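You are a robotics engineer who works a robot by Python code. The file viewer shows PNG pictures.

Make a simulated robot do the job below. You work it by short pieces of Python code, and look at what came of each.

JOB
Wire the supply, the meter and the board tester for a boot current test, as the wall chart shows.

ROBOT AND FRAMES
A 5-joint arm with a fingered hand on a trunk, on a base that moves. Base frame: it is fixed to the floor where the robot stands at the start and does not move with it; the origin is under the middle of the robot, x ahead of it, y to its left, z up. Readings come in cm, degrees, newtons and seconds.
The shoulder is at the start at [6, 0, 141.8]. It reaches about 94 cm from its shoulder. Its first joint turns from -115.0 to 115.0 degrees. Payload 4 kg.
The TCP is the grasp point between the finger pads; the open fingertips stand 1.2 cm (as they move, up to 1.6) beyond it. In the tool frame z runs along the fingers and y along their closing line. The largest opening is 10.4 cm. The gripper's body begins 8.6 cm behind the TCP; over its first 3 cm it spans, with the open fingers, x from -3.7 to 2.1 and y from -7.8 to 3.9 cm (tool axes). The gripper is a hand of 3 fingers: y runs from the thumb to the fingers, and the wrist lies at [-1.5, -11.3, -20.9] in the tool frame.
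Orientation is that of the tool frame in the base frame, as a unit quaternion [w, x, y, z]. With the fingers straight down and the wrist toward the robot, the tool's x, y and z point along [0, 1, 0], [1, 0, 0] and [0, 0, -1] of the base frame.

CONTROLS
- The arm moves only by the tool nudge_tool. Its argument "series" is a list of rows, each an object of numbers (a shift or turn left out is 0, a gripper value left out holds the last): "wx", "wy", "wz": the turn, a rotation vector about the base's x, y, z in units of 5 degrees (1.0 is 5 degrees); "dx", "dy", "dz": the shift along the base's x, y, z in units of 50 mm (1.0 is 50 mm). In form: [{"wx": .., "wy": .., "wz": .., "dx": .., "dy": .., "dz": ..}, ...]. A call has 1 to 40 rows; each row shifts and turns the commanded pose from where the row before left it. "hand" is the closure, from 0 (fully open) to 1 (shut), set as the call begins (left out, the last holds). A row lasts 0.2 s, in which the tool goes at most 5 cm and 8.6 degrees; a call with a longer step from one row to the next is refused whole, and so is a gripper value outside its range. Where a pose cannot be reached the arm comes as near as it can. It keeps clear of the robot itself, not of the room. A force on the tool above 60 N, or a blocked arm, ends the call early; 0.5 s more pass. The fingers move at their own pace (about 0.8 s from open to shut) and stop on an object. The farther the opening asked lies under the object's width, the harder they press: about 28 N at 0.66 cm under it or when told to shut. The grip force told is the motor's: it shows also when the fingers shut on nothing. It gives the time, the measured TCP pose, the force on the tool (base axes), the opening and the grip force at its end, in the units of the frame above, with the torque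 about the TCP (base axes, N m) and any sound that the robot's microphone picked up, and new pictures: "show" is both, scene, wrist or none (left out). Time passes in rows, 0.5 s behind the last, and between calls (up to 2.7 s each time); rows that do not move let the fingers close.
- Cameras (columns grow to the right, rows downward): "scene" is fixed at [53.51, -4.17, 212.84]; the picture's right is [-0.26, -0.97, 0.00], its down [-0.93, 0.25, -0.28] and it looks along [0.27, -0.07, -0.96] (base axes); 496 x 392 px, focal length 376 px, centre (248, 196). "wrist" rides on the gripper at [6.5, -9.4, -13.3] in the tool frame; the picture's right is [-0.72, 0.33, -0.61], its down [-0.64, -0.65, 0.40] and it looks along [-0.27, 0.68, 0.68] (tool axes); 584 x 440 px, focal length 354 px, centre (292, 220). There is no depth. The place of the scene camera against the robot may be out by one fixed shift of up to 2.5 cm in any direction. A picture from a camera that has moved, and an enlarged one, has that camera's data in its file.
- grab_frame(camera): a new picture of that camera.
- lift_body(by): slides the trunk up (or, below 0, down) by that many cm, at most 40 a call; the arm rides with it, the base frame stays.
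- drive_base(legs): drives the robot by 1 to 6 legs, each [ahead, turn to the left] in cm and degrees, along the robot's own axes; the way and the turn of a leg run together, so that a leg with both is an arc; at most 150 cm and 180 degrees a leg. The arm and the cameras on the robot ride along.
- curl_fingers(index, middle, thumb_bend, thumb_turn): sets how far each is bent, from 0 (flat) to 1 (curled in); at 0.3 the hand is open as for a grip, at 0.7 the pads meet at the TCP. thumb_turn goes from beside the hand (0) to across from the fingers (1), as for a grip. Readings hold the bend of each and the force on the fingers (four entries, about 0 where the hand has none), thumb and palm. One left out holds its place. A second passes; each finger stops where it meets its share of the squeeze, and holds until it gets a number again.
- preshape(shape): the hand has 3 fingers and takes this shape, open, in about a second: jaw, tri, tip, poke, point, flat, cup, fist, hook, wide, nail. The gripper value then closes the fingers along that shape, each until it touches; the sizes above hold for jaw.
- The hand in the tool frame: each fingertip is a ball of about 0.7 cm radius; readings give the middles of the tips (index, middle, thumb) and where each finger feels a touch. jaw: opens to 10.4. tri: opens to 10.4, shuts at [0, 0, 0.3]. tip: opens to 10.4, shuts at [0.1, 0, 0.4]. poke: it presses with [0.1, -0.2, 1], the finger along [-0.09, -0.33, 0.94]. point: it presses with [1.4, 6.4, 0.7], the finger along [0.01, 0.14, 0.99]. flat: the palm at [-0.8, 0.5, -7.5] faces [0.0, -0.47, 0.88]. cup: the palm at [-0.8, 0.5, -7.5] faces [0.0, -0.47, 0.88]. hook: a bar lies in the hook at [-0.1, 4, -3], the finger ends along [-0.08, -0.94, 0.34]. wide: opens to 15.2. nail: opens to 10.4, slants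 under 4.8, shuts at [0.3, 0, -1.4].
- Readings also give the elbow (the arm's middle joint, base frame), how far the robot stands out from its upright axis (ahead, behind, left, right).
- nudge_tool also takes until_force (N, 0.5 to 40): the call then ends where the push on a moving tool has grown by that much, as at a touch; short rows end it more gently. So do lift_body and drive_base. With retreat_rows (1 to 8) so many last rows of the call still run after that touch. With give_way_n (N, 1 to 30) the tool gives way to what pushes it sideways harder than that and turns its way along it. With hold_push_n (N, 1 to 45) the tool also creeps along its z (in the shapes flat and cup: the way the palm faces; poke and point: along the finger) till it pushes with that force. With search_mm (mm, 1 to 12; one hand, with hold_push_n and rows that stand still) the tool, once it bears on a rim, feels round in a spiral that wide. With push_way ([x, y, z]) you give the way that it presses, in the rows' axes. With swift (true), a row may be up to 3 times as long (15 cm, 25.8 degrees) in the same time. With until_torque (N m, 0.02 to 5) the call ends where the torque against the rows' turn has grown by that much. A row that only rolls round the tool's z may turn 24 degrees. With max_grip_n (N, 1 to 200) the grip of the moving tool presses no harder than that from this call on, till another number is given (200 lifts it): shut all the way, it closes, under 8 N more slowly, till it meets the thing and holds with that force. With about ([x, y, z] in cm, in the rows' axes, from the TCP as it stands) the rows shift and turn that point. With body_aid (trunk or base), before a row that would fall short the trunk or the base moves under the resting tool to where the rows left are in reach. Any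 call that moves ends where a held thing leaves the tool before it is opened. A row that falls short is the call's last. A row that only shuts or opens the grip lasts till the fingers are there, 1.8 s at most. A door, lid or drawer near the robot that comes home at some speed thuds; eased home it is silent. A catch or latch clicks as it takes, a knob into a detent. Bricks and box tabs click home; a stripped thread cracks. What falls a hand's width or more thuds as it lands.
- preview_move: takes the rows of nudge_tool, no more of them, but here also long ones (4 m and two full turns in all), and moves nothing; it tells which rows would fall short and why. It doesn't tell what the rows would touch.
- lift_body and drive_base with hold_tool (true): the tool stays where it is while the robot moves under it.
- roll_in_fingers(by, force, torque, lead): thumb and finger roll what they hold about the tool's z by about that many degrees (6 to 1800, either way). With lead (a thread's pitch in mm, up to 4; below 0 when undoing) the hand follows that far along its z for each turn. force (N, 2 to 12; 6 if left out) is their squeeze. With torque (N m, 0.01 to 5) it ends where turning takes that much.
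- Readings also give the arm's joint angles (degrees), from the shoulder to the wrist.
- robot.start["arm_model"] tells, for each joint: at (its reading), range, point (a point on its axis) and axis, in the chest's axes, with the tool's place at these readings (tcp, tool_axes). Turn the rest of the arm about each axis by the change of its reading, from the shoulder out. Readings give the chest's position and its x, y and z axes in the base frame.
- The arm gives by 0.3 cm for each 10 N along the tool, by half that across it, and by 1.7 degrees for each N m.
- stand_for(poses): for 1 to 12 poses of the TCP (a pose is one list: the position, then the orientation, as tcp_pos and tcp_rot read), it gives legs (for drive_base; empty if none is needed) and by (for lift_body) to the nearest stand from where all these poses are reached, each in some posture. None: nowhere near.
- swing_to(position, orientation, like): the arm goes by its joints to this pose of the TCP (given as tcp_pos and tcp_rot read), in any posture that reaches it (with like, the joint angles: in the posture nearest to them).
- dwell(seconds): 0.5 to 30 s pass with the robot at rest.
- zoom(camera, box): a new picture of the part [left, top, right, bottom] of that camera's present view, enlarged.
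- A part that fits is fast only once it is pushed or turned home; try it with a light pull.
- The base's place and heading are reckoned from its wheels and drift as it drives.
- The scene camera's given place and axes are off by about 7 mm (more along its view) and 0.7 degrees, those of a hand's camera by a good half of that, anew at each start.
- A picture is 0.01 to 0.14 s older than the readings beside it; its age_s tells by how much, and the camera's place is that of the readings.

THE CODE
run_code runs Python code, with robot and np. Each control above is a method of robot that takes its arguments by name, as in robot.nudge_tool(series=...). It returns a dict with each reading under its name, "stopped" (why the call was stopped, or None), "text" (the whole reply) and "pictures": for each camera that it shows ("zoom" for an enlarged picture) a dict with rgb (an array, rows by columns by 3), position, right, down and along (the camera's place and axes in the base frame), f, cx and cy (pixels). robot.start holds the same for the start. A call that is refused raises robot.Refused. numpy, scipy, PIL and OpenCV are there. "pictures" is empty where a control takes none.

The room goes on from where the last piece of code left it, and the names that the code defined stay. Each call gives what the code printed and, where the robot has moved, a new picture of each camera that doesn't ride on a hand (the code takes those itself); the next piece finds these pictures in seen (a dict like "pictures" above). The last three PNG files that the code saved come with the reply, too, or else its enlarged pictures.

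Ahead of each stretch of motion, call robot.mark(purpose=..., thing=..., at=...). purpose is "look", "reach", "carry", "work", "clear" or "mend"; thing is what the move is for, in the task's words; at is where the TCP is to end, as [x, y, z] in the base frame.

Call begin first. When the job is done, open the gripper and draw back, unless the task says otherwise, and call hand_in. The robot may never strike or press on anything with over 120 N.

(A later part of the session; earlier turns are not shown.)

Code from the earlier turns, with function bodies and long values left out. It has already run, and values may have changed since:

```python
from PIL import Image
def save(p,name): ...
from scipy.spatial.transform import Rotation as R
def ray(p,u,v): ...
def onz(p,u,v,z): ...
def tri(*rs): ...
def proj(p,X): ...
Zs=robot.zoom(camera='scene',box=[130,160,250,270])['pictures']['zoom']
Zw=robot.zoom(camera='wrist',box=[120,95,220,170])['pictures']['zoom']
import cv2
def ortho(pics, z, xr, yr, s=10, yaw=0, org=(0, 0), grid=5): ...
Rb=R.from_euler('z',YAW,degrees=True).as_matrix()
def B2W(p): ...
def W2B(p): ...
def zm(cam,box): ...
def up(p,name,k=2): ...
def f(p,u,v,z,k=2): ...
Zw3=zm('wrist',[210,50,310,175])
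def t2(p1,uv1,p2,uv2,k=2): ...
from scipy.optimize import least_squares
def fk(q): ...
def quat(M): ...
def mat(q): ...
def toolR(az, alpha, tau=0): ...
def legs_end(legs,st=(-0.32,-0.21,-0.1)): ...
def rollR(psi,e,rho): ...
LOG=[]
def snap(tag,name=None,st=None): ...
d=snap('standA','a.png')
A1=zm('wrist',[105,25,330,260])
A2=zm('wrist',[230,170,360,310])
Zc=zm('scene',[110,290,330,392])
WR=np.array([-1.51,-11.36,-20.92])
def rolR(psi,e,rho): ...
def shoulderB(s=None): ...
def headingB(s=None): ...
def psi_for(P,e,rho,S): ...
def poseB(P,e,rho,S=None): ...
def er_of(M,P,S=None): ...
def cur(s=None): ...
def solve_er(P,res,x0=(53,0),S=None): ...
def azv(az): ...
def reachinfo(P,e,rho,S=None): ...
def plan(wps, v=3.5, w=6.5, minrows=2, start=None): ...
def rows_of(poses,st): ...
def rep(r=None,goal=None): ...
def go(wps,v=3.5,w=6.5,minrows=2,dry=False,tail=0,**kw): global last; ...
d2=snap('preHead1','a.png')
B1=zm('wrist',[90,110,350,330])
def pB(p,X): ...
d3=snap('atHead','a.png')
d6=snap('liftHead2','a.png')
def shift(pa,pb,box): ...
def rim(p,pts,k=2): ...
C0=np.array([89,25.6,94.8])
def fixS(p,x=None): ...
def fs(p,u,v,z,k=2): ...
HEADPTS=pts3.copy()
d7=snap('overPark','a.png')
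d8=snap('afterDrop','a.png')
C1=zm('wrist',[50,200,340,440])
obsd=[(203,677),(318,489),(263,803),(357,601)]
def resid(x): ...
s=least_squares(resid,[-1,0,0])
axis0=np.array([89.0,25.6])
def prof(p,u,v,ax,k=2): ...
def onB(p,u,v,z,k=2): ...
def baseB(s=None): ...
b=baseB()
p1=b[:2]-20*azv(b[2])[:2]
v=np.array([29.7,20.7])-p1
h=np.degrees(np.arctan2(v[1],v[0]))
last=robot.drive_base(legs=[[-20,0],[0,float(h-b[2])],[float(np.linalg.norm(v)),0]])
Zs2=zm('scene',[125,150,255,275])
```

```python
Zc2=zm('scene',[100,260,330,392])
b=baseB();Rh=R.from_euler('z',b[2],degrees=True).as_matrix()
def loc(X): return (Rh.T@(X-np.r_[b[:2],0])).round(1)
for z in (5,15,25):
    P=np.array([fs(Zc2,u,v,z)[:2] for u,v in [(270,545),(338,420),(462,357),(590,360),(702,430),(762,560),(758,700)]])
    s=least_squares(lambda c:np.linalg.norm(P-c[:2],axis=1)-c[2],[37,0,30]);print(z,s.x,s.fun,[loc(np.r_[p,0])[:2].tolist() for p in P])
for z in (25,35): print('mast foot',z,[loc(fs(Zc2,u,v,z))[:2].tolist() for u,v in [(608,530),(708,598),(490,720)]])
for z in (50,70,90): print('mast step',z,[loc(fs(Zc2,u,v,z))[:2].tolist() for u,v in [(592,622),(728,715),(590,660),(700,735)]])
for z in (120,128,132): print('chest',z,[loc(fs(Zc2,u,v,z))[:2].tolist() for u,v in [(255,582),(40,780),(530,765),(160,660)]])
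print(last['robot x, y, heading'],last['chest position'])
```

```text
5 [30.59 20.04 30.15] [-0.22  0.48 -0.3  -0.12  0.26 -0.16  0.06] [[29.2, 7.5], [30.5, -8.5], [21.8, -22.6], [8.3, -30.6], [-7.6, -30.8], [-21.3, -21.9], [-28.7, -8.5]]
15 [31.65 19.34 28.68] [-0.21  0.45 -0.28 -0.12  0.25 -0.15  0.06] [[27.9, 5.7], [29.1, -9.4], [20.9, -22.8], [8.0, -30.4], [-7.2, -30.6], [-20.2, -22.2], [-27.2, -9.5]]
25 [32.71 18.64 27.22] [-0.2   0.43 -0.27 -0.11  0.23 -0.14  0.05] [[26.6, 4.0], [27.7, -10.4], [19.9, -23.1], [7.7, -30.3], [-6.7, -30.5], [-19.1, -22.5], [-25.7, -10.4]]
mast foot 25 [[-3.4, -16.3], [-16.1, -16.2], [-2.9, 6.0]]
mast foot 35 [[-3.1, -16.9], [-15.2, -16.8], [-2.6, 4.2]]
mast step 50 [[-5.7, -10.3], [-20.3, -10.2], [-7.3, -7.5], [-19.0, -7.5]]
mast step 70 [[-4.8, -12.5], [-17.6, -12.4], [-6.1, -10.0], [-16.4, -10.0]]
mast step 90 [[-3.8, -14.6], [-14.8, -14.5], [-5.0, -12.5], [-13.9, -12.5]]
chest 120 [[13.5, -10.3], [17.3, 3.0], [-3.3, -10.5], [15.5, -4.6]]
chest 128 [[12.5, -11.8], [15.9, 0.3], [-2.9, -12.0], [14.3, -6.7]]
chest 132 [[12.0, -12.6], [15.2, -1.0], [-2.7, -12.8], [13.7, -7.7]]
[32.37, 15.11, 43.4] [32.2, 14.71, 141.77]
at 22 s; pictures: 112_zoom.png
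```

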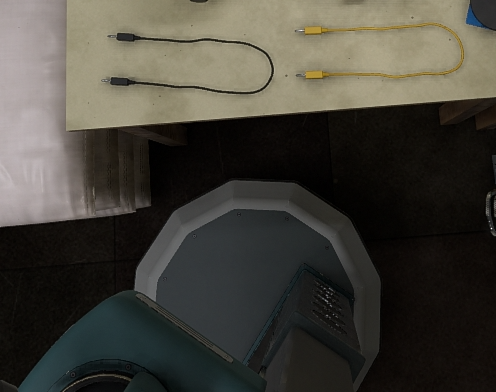

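```python
Zhand=zm('scene',[0,262,110,350]);im=(255*(Zhand['rgb']/255.)**0.6).astype(np.uint8);im=cv2.resize(im,None,fx=2,fy=2,interpolation=cv2.INTER_CUBIC)
P,M=cur()
for t,c in [((0,0,0),(255,0,0)),((6.5,-9.4,-13.3),(255,255,0)),(WR,(0,255,0)),((-1.5,-7.1,-15.3),(0,255,255))]:
    uv=pB(fixS(Zhand),P+M@np.array(t))*2;cv2.circle(im,(int(uv[0]),int(uv[1])),5,c,-1);print(uv)
Image.fromarray(im).save('a.png');print(Zhand['f']*2/np.linalg.norm(B2W(P+M@WR*0.6)-Zhand['position']))
```

```text
[175.94 343.13]
[-78.04 696.17]
[200.44 519.  ]
[187.32 415.14]
30.79748589565266
at 22 s; pictures: a.png
```

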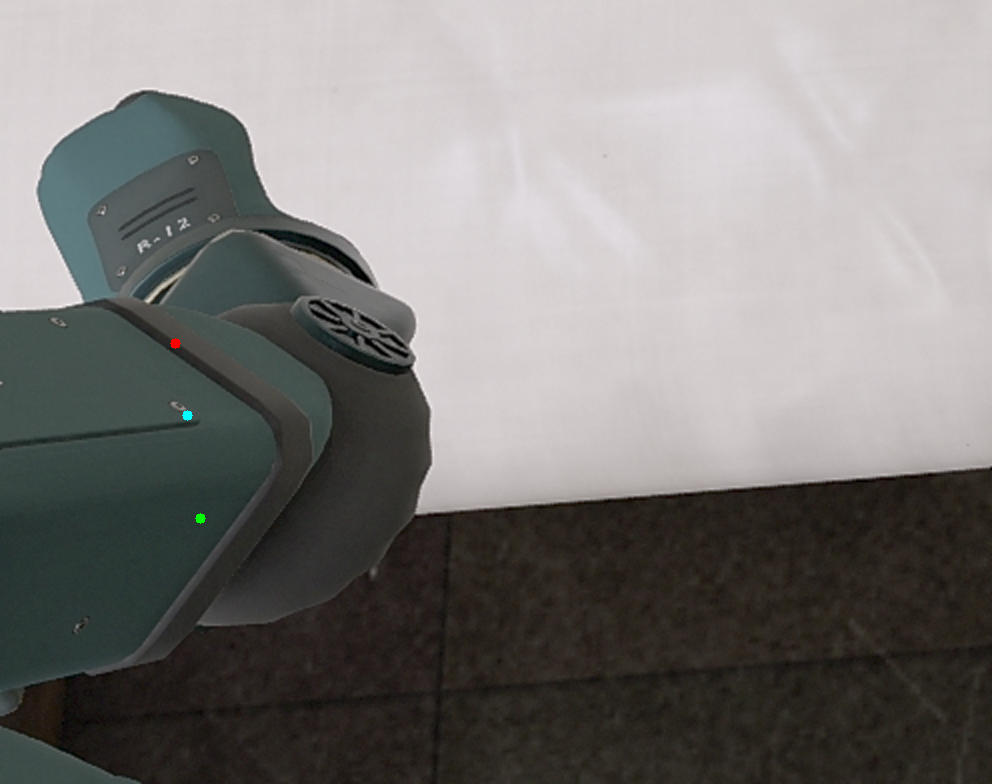

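```python
def capsph(a,b,r0,r1=None,n=None):
    a=np.array(a,float);b=np.array(b,float);r1=r0 if r1 is None else r1
    n=n or max(2,int(np.linalg.norm(b-a)/(0.6*min(r0,r1)))+1)
    return [(*(a+(b-a)*t),r0+(r1-r0)*t) for t in np.linspace(0,1,n)]
def handmodel(w=1.4):
    h=w/2+0.7;S=[];N=[]
    def add(n,l): S.extend(l);N.extend([n]*len(l))
    for nm,x0,x1 in (('index',0.6,1.35),('middle',-1.1,-1.3)):
        add(nm,capsph((x0,h,0.5),(x0+0.25*(x1-x0),h*0.85+1.2,-1.0),0.7,1.0)+capsph((x0+0.25*(x1-x0),h*0.85+1.2,-1.0),(x0+0.55*(x1-x0),h*0.55+2.4,-3.2),1.0,1.1)+capsph((x0+0.55*(x1-x0),h*0.55+2.4,-3.2),(x1,2.6,-7.5),1.1,1.3))
    add('thumb',capsph((0,-h,0.4),(0,-h*0.85-1.2,-1.0),0.7,1.0)+capsph((0,-h*0.85-1.2,-1.0),(0,-h*0.5-2.4,-3.8),1.0,1.3)+capsph((0,-h*0.5-2.4,-3.8),(0,-3.5,-7.5),1.4,2.3))
    for x in(-1.9,0.3):
        add('body',capsph((x,2.1,-8.6),(x,-6,-10.4),1.8)+capsph((x,2.1,-10),(x,-6,-12),1.8))
    add('wrist',capsph((-1.5,-3.5,-12.0),(-1.5,-7.1,-15.3),3.0,4.2)+capsph((-1.5,-7.1,-15.3),WR,4.2,4.9))
    add('cam',[(6.8,-10.1,-14.0,2.6)]+capsph((6.8,-10.1,-14.0),(0,-7,-15),1.5))
    return np.array(S),np.array(N)
def sd_box(P,c,h,yaw=0,Rm=None):
    Rm=R.from_euler('z',yaw,degrees=True).as_matrix() if Rm is None else Rm
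    q=np.abs((P-c)@Rm)-h;return np.linalg.norm(np.maximum(q,0),axis=1)+np.minimum(q.max(1),0)
def sd_cyl(P,a,b,r):
    a=np.array(a,float);b=np.array(b,float);L=np.linalg.norm(b-a);u=(b-a)/L
    t=(P-a)@u;rad=np.linalg.norm(P-a-np.outer(t,u),axis=1)
    q=np.stack([rad-r,np.abs(t-L/2)-L/2],1);return np.linalg.norm(np.maximum(q,0),axis=1)+np.minimum(q.max(1),0)
def bx_(x0,x1,y0,y1,z0,z1): return lambda P:sd_box(P,np.array([x0+x1,y0+y1,z0+z1])/2,np.array([x1-x0,y1-y0,z1-z0])/2)
ENV=dict(head=[88.8,20.0,-3.0],eye=[94.0,11.2],plugs=[])
OFF=np.zeros(3) # robot-frame minus map (x,y,yaw about (90,20))
def r2m(P):
    P=np.array(P,float);c=np.array([90,20,0.]);Rm=R.from_euler('z',-OFF[2],degrees=True).as_matrix()
    return (P-c-[OFF[0],OFF[1],0])@Rm.T+c
def m2r(P):
    P=np.array(P,float);c=np.array([90,20,0.]);Rm=R.from_euler('z',OFF[2],degrees=True).as_matrix()
    return (P-c)@Rm.T+c+[OFF[0],OFF[1],0]
def obstacles():
    O={}
    O['table']=lambda P:np.minimum(bx_(66.6,121,-34,43,72,81.9)(P),bx_(-20,121,-87,-34,72,81.9)(P))
    O['supply']=bx_(100.9,117,29.9,41.8,82,97);O['meter']=bx_(101,116,16.4,28.8,82,94);O['tester']=bx_(101.1,116,4.7,15.4,82,89.6)
    O['shelf']=bx_(101.2,121,-44.3,2.2,89.5,92.7);O['legL']=bx_(101.2,121,0,1.8,82,90);O['legR']=bx_(101.4,121,-42.6,-40.6,82,90)
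    O['poster']=lambda P:sd_box(P,np.array([110.6,-21.2,106.5]),np.array([0.8,22.3,16.3]),Rm=R.from_euler('y',28.5,degrees=True).as_matrix())
    O['wall']=lambda P:np.minimum(121-P[:,0],P[:,1]+86.5)
    O['holder']=lambda P:np.minimum(bx_(84.3,93.7,-6,3.6,82,87.5)(P),bx_(84,93.6,-16.8,-6,82,85)(P))
    O['post']=lambda P:np.minimum(sd_cyl(P,(81.8,-47.6,82),(81.8,-47.6,103),1.8),sd_cyl(P,(81.8,-47.6,82),(81.8,-47.6,95),2.6))
    O['plate']=lambda P:np.minimum(sd_box(P,np.array([92.2,-68.3,82.9]),np.array([12,10,1.0]),6.3),sd_cyl(P,(83,-69,82),(83,-69,87),2.6))
    O['eye2']=lambda P:sd_cyl(P,(92.5,-39.2,82),(92.5,-39.2,87.6),2.1)
    O['stage']=bx_(76,87.3,-39,-21.3,82,84.5)
    ex,ey=ENV['eye'];O['eye']=lambda P:sd_cyl(P,(ex,ey,82),(ex,ey,87.6),2.0)
    hx,hy,ha=ENV['head'];Rh=R.from_euler('z',ha,degrees=True).as_matrix()
    def hd(P):
        Q=(P-[hx,hy,0])@Rh
        return np.min([sd_cyl(Q,(0,0,84.2),(0,0,85),3.2),sd_cyl(Q,(0,0,85),(0,0,88),3.75),sd_cyl(Q,(0,0,88),(0,0,93),4.25),sd_cyl(Q,(-5.2,0,90.3),(5.2,0,90.3),1.55),bx_(-5.3,5.3,-3.2,3.9,92.9,96.7)(Q),sd_cyl(Q,(-3.15,2,95),(-3.15,6.6,100),1.8),sd_cyl(Q,(3.15,2,95),(3.15,6.6,100),1.8)],0)
    O['head']=hd
    O['foot']=lambda P:sd_cyl(P,(hx,hy,82),(hx,hy,84.2),2.8)
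    for i,y in enumerate(ENV['plugs']): O['plug%g'%y]=bx_(96.8,101,y-0.7,y+0.7,85.6,87)
    return O
def armsph(P,M,S):
    W=P+M@WR;v=W-S;D=min(np.linalg.norm(v),69.79);u=v/np.linalg.norm(v)
    a=(34.14**2-35.66**2+D*D)/(2*D);h=np.sqrt(max(0,34.14**2-a*a))
    n=np.array([0,0,1.])-u*u[2];n/=np.linalg.norm(n);E=S+a*u+h*n
    return np.array(capsph(W,E,4.4,5.0)+capsph(E,S,5.6,6.0))
def clear(poses,w=1.4,skip=(),S=None,thr=4,pr=True):
    H,N=handmodel(w);O=obstacles();S=shoulderB() if S is None else S;best={}
    for i,(P,M) in enumerate(poses):
        A=armsph(P,M,S);X=r2m(np.r_[P+H[:,:3]@M.T,A[:,:3]]);rr=np.r_[H[:,3],A[:,3]];NN=np.r_[N,['arm']*len(A)]
        for k,fn in O.items():
            if k in skip: continue
            dd=fn(X)-rr;j=dd.argmin()
            if k not in best or dd[j]<best[k][0]: best[k]=(round(float(dd[j]),1),str(NN[j]),i)
    out={k:v for k,v in best.items() if v[0]<thr}
    if pr: print('clear',out,'n',len(poses))
    return out
PB=np.array([80.3,33.7,83.2])
erB,_=solve_er(PB,lambda M:M[:,1]-azv(-6.5));MB=poseB(PB,*erB);print(erB,np.degrees(np.arcsin(MB[2,0])),reachinfo(PB,*erB))
clear([(PB,MB)],3)
poses,_=plan([(70,50,106.5,*erB),(75.5,35.5,107,*erB)]);clear(poses,10)
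poses=[(np.array([75.5,35.5,z]),poseB([75.5,35.5,z],*erB)) for z in range(107,91,-2)];clear(poses,3)
poses,_=plan([(*(PB+[-1,0,3]),*erB),(*PB,*erB)],start=poses[-1]);clear(poses,3);
```

```text
[ 51.74 -17.12] 10.501802526141915 {'psi': np.float64(7.1), 'wrist': array([ 68.4,  29.7, 103.5]), 'dist': np.float64(52.7), 'cam': array([71.4, 38.7, 97.5])}
clear {'table': (-0.1, 'middle', 0)} n 1
clear {} n 13
clear {} n 8
clear {'table': (-0.1, 'middle', 5), 'head': (3.5, 'body', 2)} n 6
at 22 s; pictures: none, as the robot has not moved
```

```python
last=robot.preshape(shape='jaw')
go([(70,50,106.5,*erB),(75.5,35.5,107,*erB)],hand=0.70);print(last['fingertips'])
e1=snap('B1_hi','a.png')
def socket_zooms(dd,names=None,half=1.6):
    pass
SOCK=dict(MINUS=np.array([100.9,39.55,86.3]),EARTH=np.array([100.93,35.8,86.3]),PLUS=np.array([100.96,32.2,86.3]),AMPS=np.array([101.0,26.35,86.3]),COM=np.array([101.03,22.55,86.3]),VOLTS=np.array([101.06,18.67,86.3]),TP=np.array([101.1,12.3,86.3]),TM=np.array([101.13,7.5,86.3]))
def zoomat(dd,X,wpx=97,name=None):
    u,v=pB(dd['pic'],X);h=wpx*440/584
    x0=int(np.clip(u-wpx/2,0,584-wpx));y0=int(np.clip(v-h/2,0,440-h))
    z=zm('wrist',[x0,y0,x0+wpx,y0+int(h)]);dd['zooms'].append(z)
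    if name: up(z,name)
    return z
e1['zs']=zoomat(e1,SOCK['EARTH'],130);e1['zp']=zoomat(e1,[80.3,34,82.6],97)
last=robot.lift_body(by=-15);rep()
e2=snap('B1_lo','b.png')
e2['zs']=zoomat(e2,SOCK['EARTH'],130);e2['zp']=zoomat(e2,[80.3,34,82.6],130)
def montage(ps,name,cols=2):
    ims=[p['rgb'] if isinstance(p,dict) else p for p in ps];h=max(i.shape[0] for i in ims);w=max(i.shape[1] for i in ims)
    rows=(len(ims)+cols-1)//cols;out=np.zeros((rows*h,cols*w,3),np.uint8)
    for k,i in enumerate(ims): out[k//cols*h:k//cols*h+i.shape[0],k%cols*w:k%cols*w+i.shape[1]]=i
    Image.fromarray(out).save(name)
montage([e1['zs'],e1['zp'],e2['zs'],e2['zp']],'c.png')
```

```text
t 25.7 stop None P [ 75.45  35.61 106.92] er [ 52.  -17.2] F [ 0.76 -0.26  0.4 ] T [ 0.   -0.02 -0.03] w 3.11 g 0.1 q [44.0, 46.0, 0.0, 132.2, 0.0, -36.3, 17.2] Sz 141.74
   err [-0.05  0.11 -0.08] [0.03 0.24 0.09]
    finger forces: [0.0, 0.0, 0.1, 0.0, 0.0, 0.1] | joints allow a turn about the tool's z of: [0.0, 0.0]
[[0.61, 2.28, 0.39], [-1.04, 2.3, 0.41], [-0.04, -2.29, 0.23]]
t 28.1 stop None P [75.74 35.55 92.08] er [ 52. -17.] F [ 0.49 -0.42 -0.7 ] T [-0.03 -0.01  0.03] w 3.11 g 0.0 q [44.0, 46.2, 0.0, 131.9, 0.0, -36.2, 17.2] Sz 126.9
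    finger forces: [0.0, 0.0, 0.0, 0.0, 0.0, 0.1]
at 28 s; pictures: scene, a.png, b.png, c.png
```

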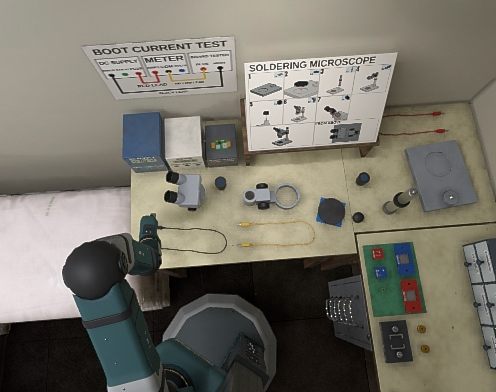

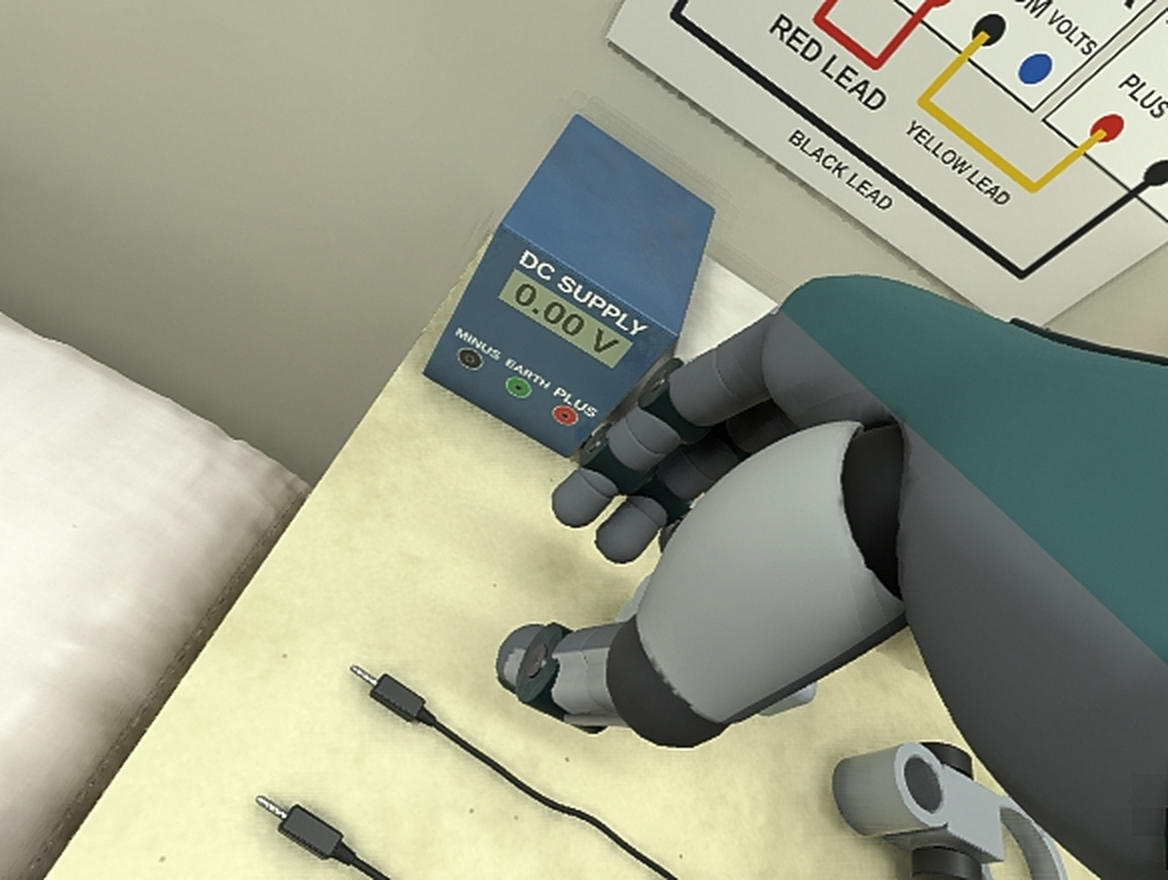

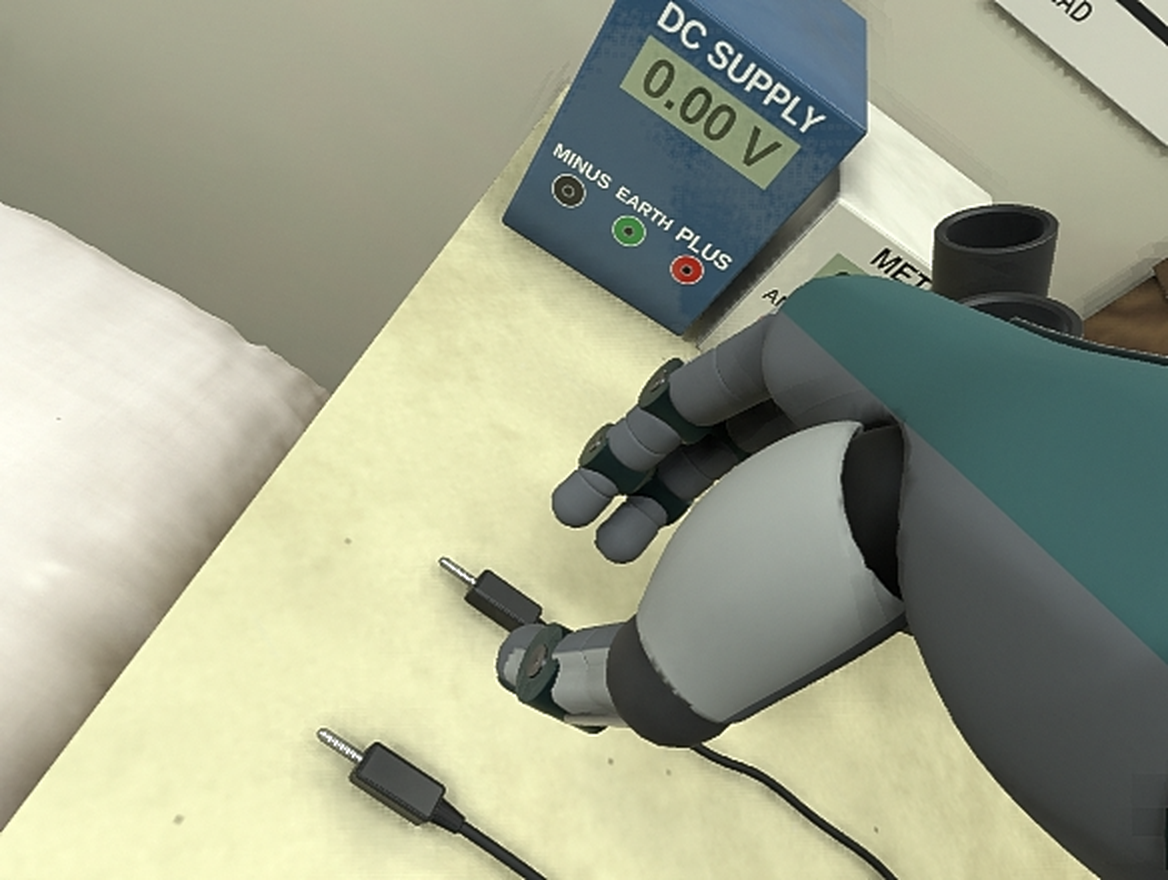

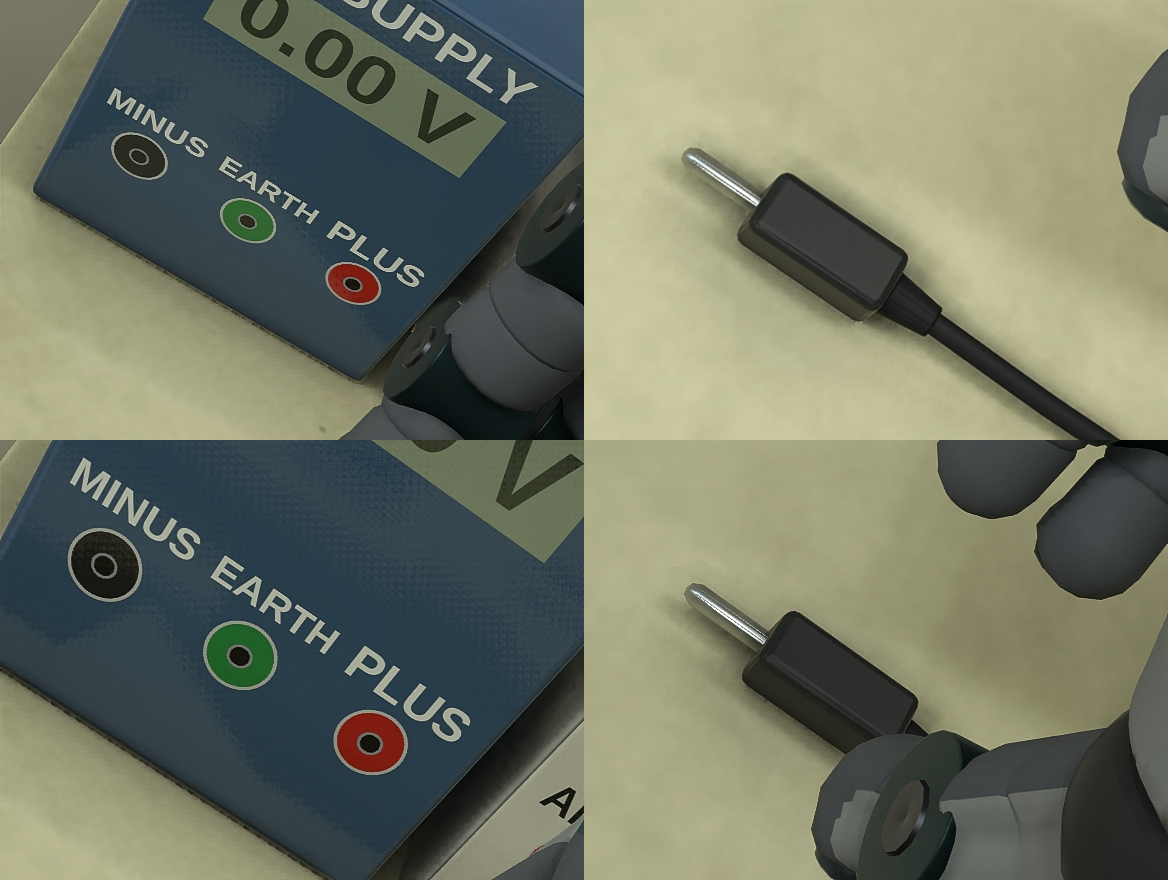

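```python
from scipy.ndimage import map_coordinates
from scipy.optimize import minimize
def camM(p): return R.from_matrix(np.stack([p['right'],p['down'],p['along']],1)).as_matrix()
RC0=R.from_matrix([dd['rot'].T@camM(dd['pic']) for dd in LOG]).mean().as_matrix()
TC0=np.mean([dd['rot'].T@(dd['pic']['position']-dd['pos']) for dd in LOG],0);print(TC0,RC0)
def projN(p,X):
    dd=X@Rb.T-p['position'];z=dd@p['along'];return np.stack([p['cx']+p['f']*(dd@p['right'])/z,p['cy']+p['f']*(dd@p['down'])/z],-1)
def find_sock(p,X,search=2.5,rmax=0.95):
    im=cv2.GaussianBlur(p['rgb'].astype(np.float32),(0,0),0.7)
    rr=np.linspace(0.08,rmax,24);th=np.linspace(0,2*np.pi,40,endpoint=False)
    off=np.stack([0*np.outer(rr,th),np.outer(rr,np.cos(th)),np.outer(rr,np.sin(th))],-1).reshape(-1,3)
    def sc(c):
        uv=projN(p,X+[0,c[0],c[1]]+off)-0.5
        if uv.min()<0 or uv[:,0].max()>im.shape[1]-1 or uv[:,1].max()>im.shape[0]-1: return 0
        v=np.stack([map_coordinates(im[...,k],uv[:,::-1].T,order=1) for k in range(3)],-1).reshape(len(rr),len(th),3)
        return -(np.abs(np.diff(v.mean(1),axis=0)).sum()-1.0*v.std(1).mean(0).sum())
    g=np.arange(-search,search+1e-6,0.08);best=min(((sc((a,b)),a,b) for a in g for b in g))
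    r=minimize(sc,best[1:],method='Nelder-Mead',options=dict(xatol=1e-3,fatol=1e-2,initial_simplex=np.array(best[1:])+[[0,0],[.04,0],[0,.04]]))
    return projN(p,X+[0,r.x[0],r.x[1]]),-r.fun,r.x
def sock_near(p,uv,x=101.0):
    o,dv=ray(p,*uv);o=W2B(o);dv=W2B(dv);X=o+dv*(x-o[0])/dv[0]
    return find_sock(p,X,0.25)
OBS=[] # (view id, stand, feature, picture, uv, sigma cm-equivalent px)
def addS(view,stand,p,lst,k=1):
    for n,uv in lst.items():
        q,sc,dx=sock_near(p,np.array(uv)/k);OBS.append((view,stand,n,p,q,0.25*max(1,p['f']/354/2.5)));print(view,n,q*k,round(sc),dx)
def addP(view,stand,p,lst,k=1,sig=0.6):
    for n,uv in lst.items(): OBS.append((view,stand,n,p,np.array(uv,float)/k,sig*max(1,p['f']/354/2.5)))
addS('w0',0,Zw3,dict(MINUS=(222,334),EARTH=(309,414),VOLTS=(695,768)),2)
addS('d',1,A1,dict(MINUS=(305,321),EARTH=(386,395),VOLTS=(742,713)),2)
addS('d',1,A2,dict(TP=(576,476),TM=(733,617)),2)
addS('d2',1,B1,dict(MINUS=(237,189),VOLTS=(839,499),TP=(1010,587)),2)
addS('d3',1,d3['pic'],dict(MINUS=(297,283),EARTH=(377,327)),2)
addS('d6',1,d6['pic'],dict(MINUS=(284,346),EARTH=(357,386)),2)
addS('e1',2,e1['zs'],dict(MINUS=(139,156),EARTH=(247,221),PLUS=(353,284)))
addS('e2',2,e2['zs'],dict(MINUS=(104,125),EARTH=(240,215),PLUS=(370,303)))
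addP('d',1,d['pic'],dict(sp1=(282,543),sp2=(124,515),sp3=(188,552),sp4=(447,533),sp5=(410,695)),2)
addP('d2',1,d2['pic'],dict(sp1=(347,756),sp2=(205,817),sp3=(265,824),sp4=(510,626)),2)
addP('e1',2,e1['pic'],dict(sp1=(567,760),sp2=(490,817),sp6=(284,656),sp7=(162,859)),2)
addP('e2',2,e2['pic'],dict(sp2=(611,761),sp3=(668,772),sp6=(348,541),sp7=(179,820),sp5=(876,830)),2)
addP('d',1,A1,dict(sTL=(424,27)),2);addP('d2',1,d2['pic'],dict(sTL=(240,147),sBL=(385,46),sBR=(547,143)),2)
addP('e1',2,e1['pic'],dict(sTL=(504,224),sBL=(577,115),sBR=(714,211)),2)
addP('d6',1,d6['pic'],dict(sTL=(259,121),sBL=(451,9),sBR=(652,138)),2)
```

```text
[  6.54  -9.44 -13.25] [[-0.72 -0.64 -0.27]
 [ 0.33 -0.65  0.68]
 [-0.61  0.4   0.68]]
w0 MINUS [222.62 334.75] 649 [-0.03 -0.01]
w0 EARTH [309.7  414.41] 431 [-0.02 -0.  ]
w0 VOLTS [695.52 768.95] 348 [-0.03 -0.02]
d MINUS [304.9  322.15] 680 [-0.02 -0.03]
d EARTH [386.46 394.89] 446 [-0.01  0.02]
d VOLTS [742.08 713.48] 381 [-0.01 -0.  ]
d TP [576.08 477.33] 606 [-0.02 -0.01]
d TM [733.62 618.15] 563 [-0.03 -0.  ]
d2 MINUS [236.03 189.61] 437 [ 0.03 -0.04]
d2 VOLTS [839.41 500.42] 352 [-0.04 -0.05]
d2 TP [1009.14  587.75] 282 [ 0.01 -0.05]
d3 MINUS [298.11 282.59] 425 [-0.05  0.06]
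d3 EARTH [377.13 328.3 ] 427 [-0.02 -0.07]
d6 MINUS [285.45 346.26] 368 [-0.07  0.04]
d6 EARTH [357.32 386.98] 357 [-0.03 -0.05]
e1 MINUS [139.35 156.51] 749 [-0.02 -0.02]
e1 EARTH [247.82 221.19] 616 [-0.02  0.01]
e1 PLUS [353.09 284.04] 720 [-0.   -0.01]
e2 MINUS [104.58 125.78] 965 [-0.02 -0.01]
e2 EARTH [239.96 216.22] 826 [-0.02 -0.03]
e2 PLUS [370.19 303.38] 870 [-0.01 -0.  ]
at 28 s; pictures: none, as the robot has not moved
```

```python
from scipy.sparse import lil_matrix
FEAT={k:v.copy() for k,v in SOCK.items()}
MOUNT=np.zeros(6);STO={0:np.zeros(3),1:np.zeros(3)};VN={};STAND=2
def fixW(p,mount=None,vn=None):
    m=MOUNT if mount is None else mount
    C=camM(p);Mt=C@RC0.T
    pos=p['position']+Mt@m[:3];C2=Mt@R.from_rotvec(m[3:],degrees=True).as_matrix()@RC0
    if vn is not None:
        pos=pos+vn[:3];C2=R.from_rotvec(vn[3:],degrees=True).as_matrix()@C2
    q=dict(p);q['position']=pos;q['right'],q['down'],q['along']=C2.T;return q
def m2s(X,o):
    c=np.array([90,20,0.]);a=np.radians(o[2]);Rm=np.array([[np.cos(a),-np.sin(a),0],[np.sin(a),np.cos(a),0],[0,0,1]])
    return (np.array(X)-c)@Rm.T+c+[o[0],o[1],0]
TIPOBS=[]
def BA(verbose=True):
    global MOUNT,OFF
    views=sorted({o[0] for o in OBS});stands=sorted({o[1] for o in OBS}-{1});fn=sorted({o[2] for o in OBS})
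    for n in fn:
        if n not in FEAT:
            rs=[ray(fixW(o[3]),*o[4]) for o in OBS if o[2]==n]
            FEAT[n]=W2B(tri(*rs)[0]) if len(rs)>1 else W2B(onz(fixW([o for o in OBS if o[2]==n][0][3]),*[o for o in OBS if o[2]==n][0][4],82))
    x0=np.r_[MOUNT,np.concatenate([STO.get(s,np.zeros(3)) for s in stands]),np.concatenate([VN.get(v,np.zeros(6)) for v in views]),np.concatenate([FEAT[n] for n in fn])]
    i1=6+3*len(stands);i2=i1+6*len(views)
    Cs=[camM(o[3]) for o in OBS];Mts=np.array([C@RC0.T for C in Cs]);Ps=np.array([o[3]['position'] for o in OBS])
    vi=np.array([views.index(o[0]) for o in OBS]);fi=np.array([fn.index(o[2]) for o in OBS]);si=np.array([stands.index(o[1]) if o[1]!=1 else len(stands) for o in OBS])
    K=np.array([[o[3]['f'],o[3]['cx'],o[3]['cy']] for o in OBS]);UV=np.array([o[4] for o in OBS]);SG=np.array([o[5] for o in OBS])
    F0=np.array([FEAT[n] for n in fn]);sp=[i for i,n in enumerate(fn) if n.startswith('sp')];so=[i for i,n in enumerate(fn) if n in SOCK]
    def res(x,raw=False):
        m=x[:6];so_=np.r_[x[6:i1],0,0,0].reshape(-1,3)[si];vn=x[i1:i2].reshape(-1,6);F=x[i2:].reshape(-1,3)
        X=F[fi]-[90,20,0];a=np.radians(so_[:,2])
        X=np.stack([X[:,0]*np.cos(a)-X[:,1]*np.sin(a)+90+so_[:,0],X[:,0]*np.sin(a)+X[:,1]*np.cos(a)+20+so_[:,1],X[:,2]],1)@Rb.T
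        Rc=R.from_rotvec(m[3:],degrees=True).as_matrix()@RC0
        C=R.from_rotvec(vn[vi,3:],degrees=True).as_matrix()@Mts@Rc
        q=np.einsum('nij,ni->nj',C,X-(Ps+Mts@m[:3]+vn[vi,:3]))
        e=(K[:,1:]+K[:,:1]*q[:,:2]/q[:,2:]-UV)/SG[:,None]
        if raw: return e
        et=[]
        for p,uv,tp,sg in TIPOBS:
            q=Rc.T@(np.array(tp)-TC0-m[:3]);et.extend((np.array([p['cx'],p['cy']])+p['f']*q[:2]/q[2]-uv)*q[2]/p['f']/sg)
        return np.r_[e.ravel(),et,m[:3]/0.25,m[3:]/0.3,(x[6:i1].reshape(-1,3)/[2,2,2]).ravel(),(vn/[.05,.05,.05,.08,.08,.08]).ravel(),((F-F0)/30).ravel(),(F[sp,2]-F[sp,2].mean())/0.02,(F[so,2]-F[so,2].mean())/0.05]
    s=least_squares(res,x0,loss='soft_l1',f_scale=2.0,x_scale='jac');x=s.x
    MOUNT=x[:6]
    for i,k in enumerate(stands): STO[k]=x[6+3*i:9+3*i]
    for i,v in enumerate(views): VN[v]=x[i1+6*i:i1+6*i+6]
    for i,n in enumerate(fn): FEAT[n]=x[i2+3*i:i2+3*i+3]
    OFF=STO.get(STAND,np.zeros(3))
    cov=np.linalg.pinv(s.jac.T@s.jac);sd=np.sqrt(np.diag(cov))
    if verbose:
        e=res(x,True);print('rms',np.sqrt((e**2).mean()).round(2),'bad',[(o[0],o[2],ee.round(1)) for o,ee in zip(OBS,e) if np.abs(ee).max()>2.5])
        print('mount',MOUNT,'sd',sd[:6]);print('stands',{k:v.round(2) for k,v in STO.items()})
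        print({n:m2r(FEAT[n]).round(2).tolist() for n in fn if n in SOCK or verbose==2},'table z',np.mean([FEAT[fn[i]][2] for i in sp]).round(2))
        print('max view noise',np.abs(x[i1:i2].reshape(-1,6)).max(0))
BA(2)
zt=zm('wrist',[235,225,350,365]);up(zt,'a.png')
Pq,Mq=cur()
im=cv2.resize(zt['rgb'],None,fx=2,fy=2,interpolation=cv2.INTER_CUBIC)
def tool2uv(p,t):
    Rc=R.from_rotvec(MOUNT[3:],degrees=True).as_matrix()@RC0;q=(np.array(t)-TC0-MOUNT[:3])@Rc
    return np.array([p['cx'],p['cy']])+p['f']*q[...,:2]/q[...,2:],q[...,2]
for t in last['fingertips']:
    uv,z=tool2uv(zt,t);cv2.circle(im,(int(uv[0]*2),int(uv[1]*2)),int(0.7*zt['f']/z*2),(255,0,0),1);print(t,uv*2)
Image.fromarray(im).save('a.png')
```

```text
rms 1.6 bad [('e1', 'sp2', array([-14.7,  -4.3]))]
mount [ 0.1  -0.21 -0.11  0.31  0.14  0.08] sd [0.24 0.18 0.2  0.14 0.12 0.19]
stands {0: array([-0.1 ,  0.09,  0.31]), 1: array([0., 0., 0.]), 2: array([-0.44,  1.03,  0.93])}
{'EARTH': [99.99, 37.17, 85.97], 'MINUS': [99.92, 40.97, 85.96], 'PLUS': [100.06, 33.38, 85.97], 'TM': [100.62, 8.8, 85.97], 'TP': [100.48, 13.61, 85.98], 'VOLTS': [100.35, 19.99, 85.97], 'sBL': [115.89, 43.55, 96.59], 'sBR': [115.89, 31.43, 96.61], 'sTL': [99.96, 43.21, 96.59], 'sp1': [80.62, 24.14, 81.79], 'sp2': [75.97, 28.47, 81.79], 'sp3': [76.66, 26.02, 81.78], 'sp4': [90.83, 18.97, 81.79], 'sp5': [78.66, 15.59, 81.79], 'sp6': [78.72, 40.95, 81.79], 'sp7': [69.05, 40.74, 81.79]} table z 81.79
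max view noise [0.05 0.02 0.05 0.05 0.12 0.07]
[0.61, 2.28, 0.39] [567.29 150.44]
[-1.04, 2.3, 0.41] [702.13 265.14]
[-0.04, -2.29, 0.23] [435.74 648.01]
at 28 s; pictures: a.png
```

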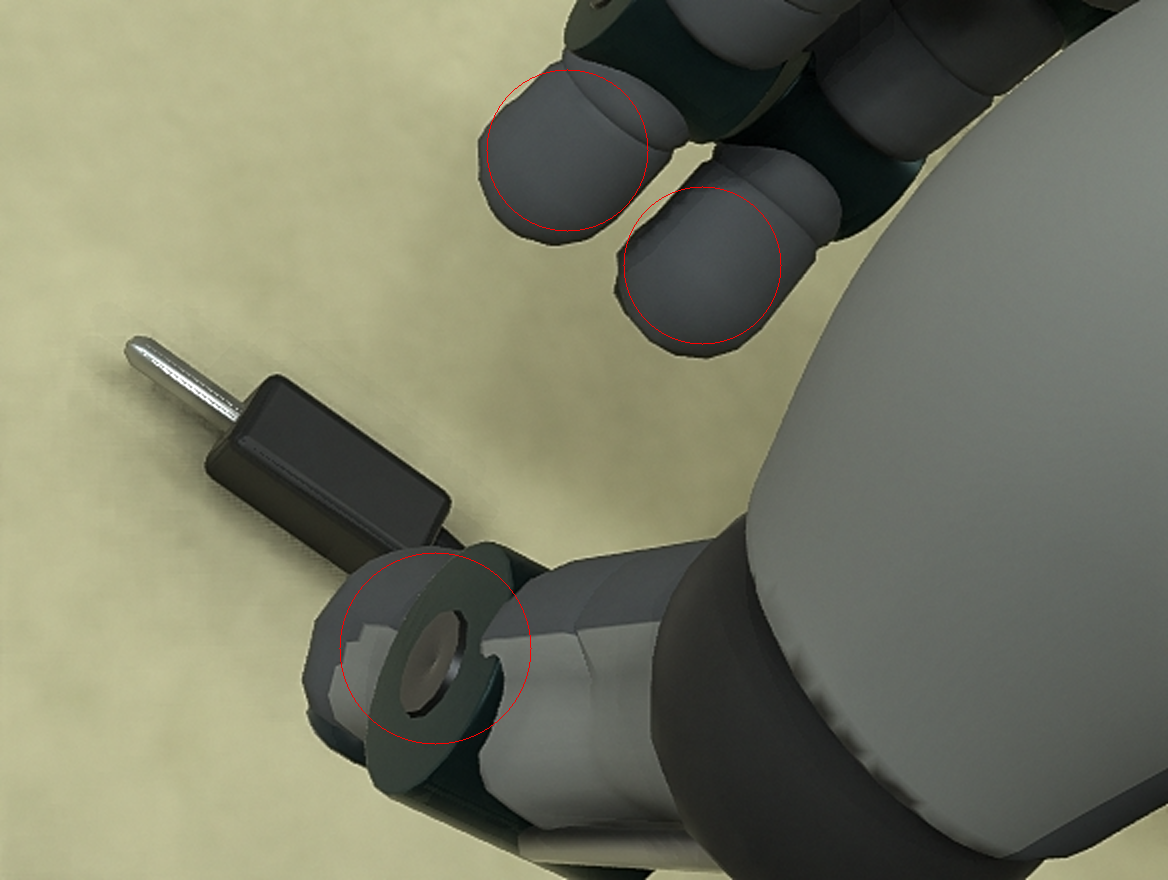

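```python
OBS[:]=[o for o in OBS if not(o[0]=='e1' and o[2]=='sp2')]
TIPOBS[:]=[(zt,np.array([565,160])/2,[0.6,2.29,0.4],0.06),(zt,np.array([700,272])/2,[-1.08,2.3,0.42],0.06),(zt,np.array([420,665])/2,[0,-2.29,0.25],0.12)]
BA()
from scipy.spatial import ConvexHull
def fib(n):
    i=np.arange(n)+0.5;z=1-2*i/n;t=np.pi*(1+5**.5)*i;r=np.sqrt(1-z*z);return np.stack([r*np.cos(t),r*np.sin(t),z],1)
SPH=fib(400)
DIM=np.array([2.9,1.3,1.2,1.5,0.15,0.2]) # body L,W,H,pin length,edge radius,pin radius
def plugparts(D):
    L,W,H,Lp,r,rp=D
    body=np.array([-L/2,0,0])+np.sign(SPH)*np.array([L/2-r,W/2-r,H/2-r])+SPH*r
    pin=SPH*rp+np.where(SPH[:,:1]>0,Lp-rp,0.0)*np.array([1,0,0])
    return body,pin
def pview(p,view=None): return fixW(p,vn=VN.get(view))
def sil(p,O,Rm,D,step=3):
    out=[];polys=[]
    for k,part in enumerate(plugparts(D)):
        uv=projN(p,O+part@Rm.T);h=ConvexHull(uv).vertices;polys.append(uv[h].astype(np.float32))
        for a,b in zip(h,np.roll(h,-1)):
            e=uv[b]-uv[a];Ln=np.linalg.norm(e);n=np.array([e[1],-e[0]])/Ln;m=max(1,int(Ln/step))
            if Ln<step and (a%3): continue
            for t in (np.arange(m)+0.5)/m: out.append((k,a,b,t,n,uv[a]+t*e))
    return [s for s in out if cv2.pointPolygonTest(polys[1-s[0]],tuple(map(float,s[5])),True)<-3],polys
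def fitplug(pics,O,Rm,D=None,free_dim=False,masks=None,iters=(25,14,8,5,3,3),prior=None,thr=5):
    D=DIM.copy() if D is None else D.copy();O=np.array(O,float)
    ims=[cv2.GaussianBlur(p['rgb'].astype(np.float32),(0,0),0.9) for p in pics]
    for sr in iters:
        items=[]
        for ip,p in enumerate(pics):
            S,_=sil(p,O,Rm,D);ts=np.arange(-sr,sr+.01,0.5);h,w=ims[ip].shape[:2]
            for k,a,b,t,n,c in S:
                if not(sr<c[0]<w-sr and sr<c[1]<h-sr): continue
                if masks and masks[ip] is not None and any(cv2.pointPolygonTest(np.array(m,np.float32),tuple(map(float,c)),True)>-3 for m in masks[ip]): continue
                pts=c+ts[:,None]*n-0.5
                v=np.stack([map_coordinates(ims[ip][...,j],pts[:,::-1].T,order=1) for j in range(3)],-1)
                g=np.linalg.norm(v[2:]-v[:-2],axis=1)*np.exp(-(ts[1:-1]/(1.2*sr))**2);j=g.argmax()
                if g[j]<thr or j in(0,len(g)-1): continue
                den=g[j-1]-2*g[j]+g[j+1];o=ts[1+j]+(0.25*(g[j-1]-g[j+1])/den if den<0 else 0)
                items.append((ip,k,a,b,t,n,c+o*n))
        I=np.array([i[:4] for i in items]);T=np.array([i[4] for i in items]);Nn=np.array([i[5] for i in items]);Cc=np.array([i[6] for i in items])
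        def res(x):
            D2=D+(x[6:] if free_dim else 0);parts=np.array(plugparts(D2));Rn=Rm@R.from_rotvec(x[3:6],degrees=True).as_matrix()
            X=O+x[:3]+(parts[I[:,1],I[:,2]]*(1-T[:,None])+parts[I[:,1],I[:,3]]*T[:,None])@Rn.T
            e=np.zeros(len(X))
            for ip,p in enumerate(pics):
                m=I[:,0]==ip;e[m]=((projN(p,X[m])-Cc[m])*Nn[m]).sum(1)
            return np.r_[e,prior(O+x[:3],Rn) if prior else [],x[:3]/3,x[3:6]/20,x[6:]/0.3]
        s=least_squares(res,np.zeros(12 if free_dim else 6),loss='cauchy',f_scale=max(0.8,sr/5))
        O=O+s.x[:3];Rm=Rm@R.from_rotvec(s.x[3:6],degrees=True).as_matrix()
        if free_dim: D=D+s.x[6:]
    e=s.fun[:len(items)];print('fit n',len(items),'med',np.median(np.abs(e)).round(2),'inl',(np.abs(e)<1.5).mean().round(2))
    return O,Rm,D
def drawplug(p,O,Rm,D=None):
    im=np.ascontiguousarray(p['rgb'].copy());_,polys=sil(p,O,Rm,DIM if D is None else D)
    for q in polys: cv2.polylines(im,[np.round((q-0.5)*16).astype(np.int32)],True,(0,255,255),1,cv2.LINE_AA,4)
    return im
def Rz(a): return R.from_euler('z',a,degrees=True).as_matrix()
pa,pb=pview(e1['zp'],'e1'),pview(e2['zp'],'e2')
tipB=W2B(tri(ray(pa,101,152),ray(pb,103,147))[0]);print(tipB)
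O,Rm,D=fitplug([pa,pb],tipB-1.5*azv(84),Rz(84),free_dim=True,masks=[None,[[(225,440),(235,340),(290,290),(380,285),(584,300),(584,440)]]])
print(O,R.from_matrix(Rm).as_euler('ZYX',degrees=True),D)
montage([drawplug(pa,O,Rm,D),drawplug(pb,O,Rm,D)],'a.png')
```

```text
rms 0.34 bad []
mount [ 0.1  -0.12 -0.11  0.34  0.12  0.1 ] sd [0.09 0.12 0.13 0.13 0.12 0.18]
stands {0: array([-0.13,  0.08,  0.32]), 1: array([0., 0., 0.]), 2: array([-0.44,  1.06,  0.85])}
{'EARTH': [100.05, 37.16, 85.99], 'MINUS': [99.99, 40.95, 85.98], 'PLUS': [100.14, 33.36, 85.98], 'TM': [100.65, 8.8, 85.99], 'TP': [100.51, 13.61, 86.0], 'VOLTS': [100.39, 19.99, 85.99]} table z 81.82
max view noise [0.05 0.03 0.05 0.06 0.1  0.07]
[79.66 37.69 82.42]
fit n 338 med 0.37 inl 0.96
[79.54 36.11 82.18] [ 80.64   4.24 -19.98] [2.84 1.42 1.29 1.42 0.28 0.  ]
at 28 s; pictures: a.png
```

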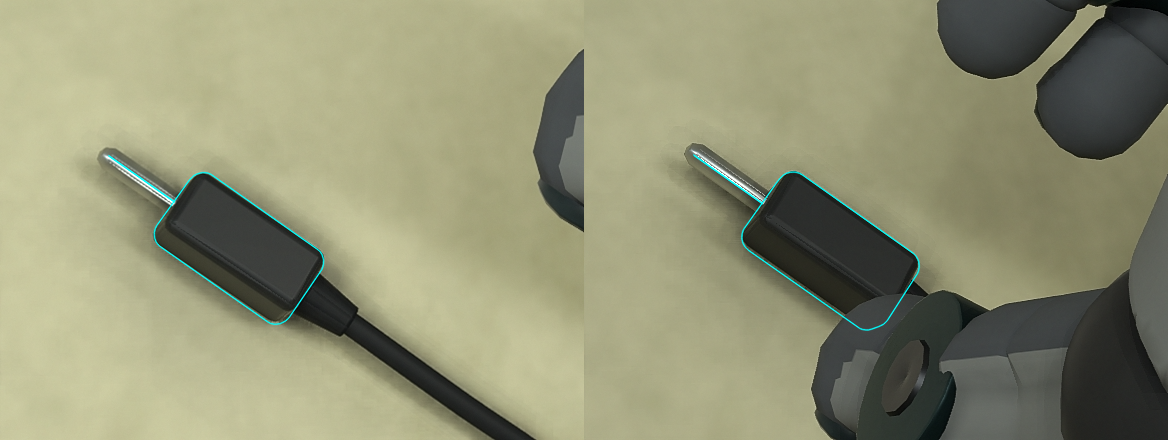

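```python
def tostand(p,s_from):
    # express a picture taken at stand s_from in the present stand's frame
    o=STO[s_from];a=OFF[2]-o[2];Rr=Rz(a);c=np.array([90,20,0.])
    pos=W2B(p['position']);pos=Rr@(pos-c-[o[0],o[1],0])+c+[OFF[0],OFF[1],0]
    q=dict(p);q['position']=B2W(pos)
    for k in('right','down','along'): q[k]=Rr@p[k]
    return q
def fitplug(pics,O,Rm,D=None,free_dim=False,masks=None,iters=(20,12,7,4,3,3),prior=None,thr=5,pr=True):
    D=DIM.copy() if D is None else D.copy();O=np.array(O,float)
    ims=[cv2.GaussianBlur(p['rgb'].astype(np.float32),(0,0),0.9) for p in pics]
    for sr0 in iters:
        items=[]
        for ip,p in enumerate(pics):
            S,_=sil(p,O,Rm,D);h,w=ims[ip].shape[:2];pxcm=p['f']/np.linalg.norm(B2W(O)-p['position'])
            sr=max(2,sr0*min(1,pxcm/60))
            for k,a,b,t,n,c in S:
                ts=np.arange(-sr if k==0 else -min(sr,0.08*pxcm+1),sr+.01,0.5)
                if not(sr<c[0]<w-sr and sr<c[1]<h-sr): continue
                if masks and masks[ip] is not None and any(cv2.pointPolygonTest(np.array(m,np.float32),tuple(map(float,c)),True)>-3 for m in masks[ip]): continue
                pts=c+ts[:,None]*n-0.5
                v=np.stack([map_coordinates(ims[ip][...,j],pts[:,::-1].T,order=1) for j in range(3)],-1)
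                g=np.linalg.norm(v[2:]-v[:-2],axis=1)*np.exp(-(ts[1:-1]/(1.2*sr))**2);j=g.argmax()
                if g[j]<thr or j in(0,len(g)-1): continue
                den=g[j-1]-2*g[j]+g[j+1];o=ts[1+j]+(0.25*(g[j-1]-g[j+1])/den if den<0 else 0)
                items.append((ip,k,a,b,t,n,c+o*n))
        I=np.array([i[:4] for i in items]);T=np.array([i[4] for i in items]);Nn=np.array([i[5] for i in items]);Cc=np.array([i[6] for i in items])
        def res(x):
            D2=D+(np.r_[x[6:],0] if free_dim else 0);parts=np.array(plugparts(D2));Rn=Rm@R.from_rotvec(x[3:6],degrees=True).as_matrix()
            X=O+x[:3]+(parts[I[:,1],I[:,2]]*(1-T[:,None])+parts[I[:,1],I[:,3]]*T[:,None])@Rn.T
            e=np.zeros(len(X))
            for ip,p in enumerate(pics):
                m=I[:,0]==ip;e[m]=((projN(p,X[m])-Cc[m])*Nn[m]).sum(1)
            fsx=max(0.8,sr0/5);e=np.sign(e)*fsx*np.sqrt(np.log1p((e/fsx)**2))
            return np.r_[e,prior(O+x[:3],Rn,D2) if prior else [],x[:3]/3,x[3:6]/20,x[6:]/0.3]
        s=least_squares(res,np.zeros(11 if free_dim else 6))
        O=O+s.x[:3];Rm=Rm@R.from_rotvec(s.x[3:6],degrees=True).as_matrix()
        if free_dim: D=D+np.r_[s.x[6:],0]
    e=s.fun[:len(items)]
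    if pr: print('fit n',len(items),'med',np.median(np.abs(e)).round(2),'inl',(np.abs(e)<1.0).mean().round(2),'sd',np.sqrt(np.diag(np.linalg.pinv(s.jac.T@s.jac)))[:6])
    return O,Rm,D
ZT=81.82
flat=lambda O,Rn,D:[(O[2]-D[2]/2-ZT)/0.003,Rn[2,0]/0.0005,Rn[2,1]/0.0005]
def cropup(p,c,half=45,k=4):
    x0,y0=int(c[0]-half),int(c[1]-half*0.75);x0=max(0,x0);y0=max(0,y0)
    q=dict(p);q['rgb']=cv2.resize(p['rgb'][y0:y0+int(half*1.5),x0:x0+2*half],None,fx=k,fy=k,interpolation=cv2.INTER_CUBIC);q['f']=p['f']*k;q['cx']=(p['cx']-x0)*k;q['cy']=(p['cy']-y0)*k;return q
O0=np.array([79.5,36.2,82.4])
pc=tostand(pview(d['pic'],'d'),1);pc=cropup(pc,pB(pc,O0),50,4)
pd=tostand(pview(Zw,'w0'),0)
mk=[[(225,440),(235,340),(290,290),(380,285),(584,300),(584,440)]]
O,Rm,D=fitplug([pa,pb,pc],O0,Rz(84),free_dim=True,masks=[None,mk,None],prior=flat)
print(O,R.from_matrix(Rm).as_euler('ZYX',degrees=True),D)
montage([drawplug(q,O,Rm,D) for q in (pa,pb,pc,pd)],'a.png')
```

```text
fit n 494 med 0.17 inl 1.0 sd [0.   0.   0.   0.03 0.03 0.05]
[79.44 36.13 82.42] [82.86  0.    0.  ] [2.81 1.21 1.21 1.57 0.25 0.2 ]
at 28 s; pictures: a.png
```

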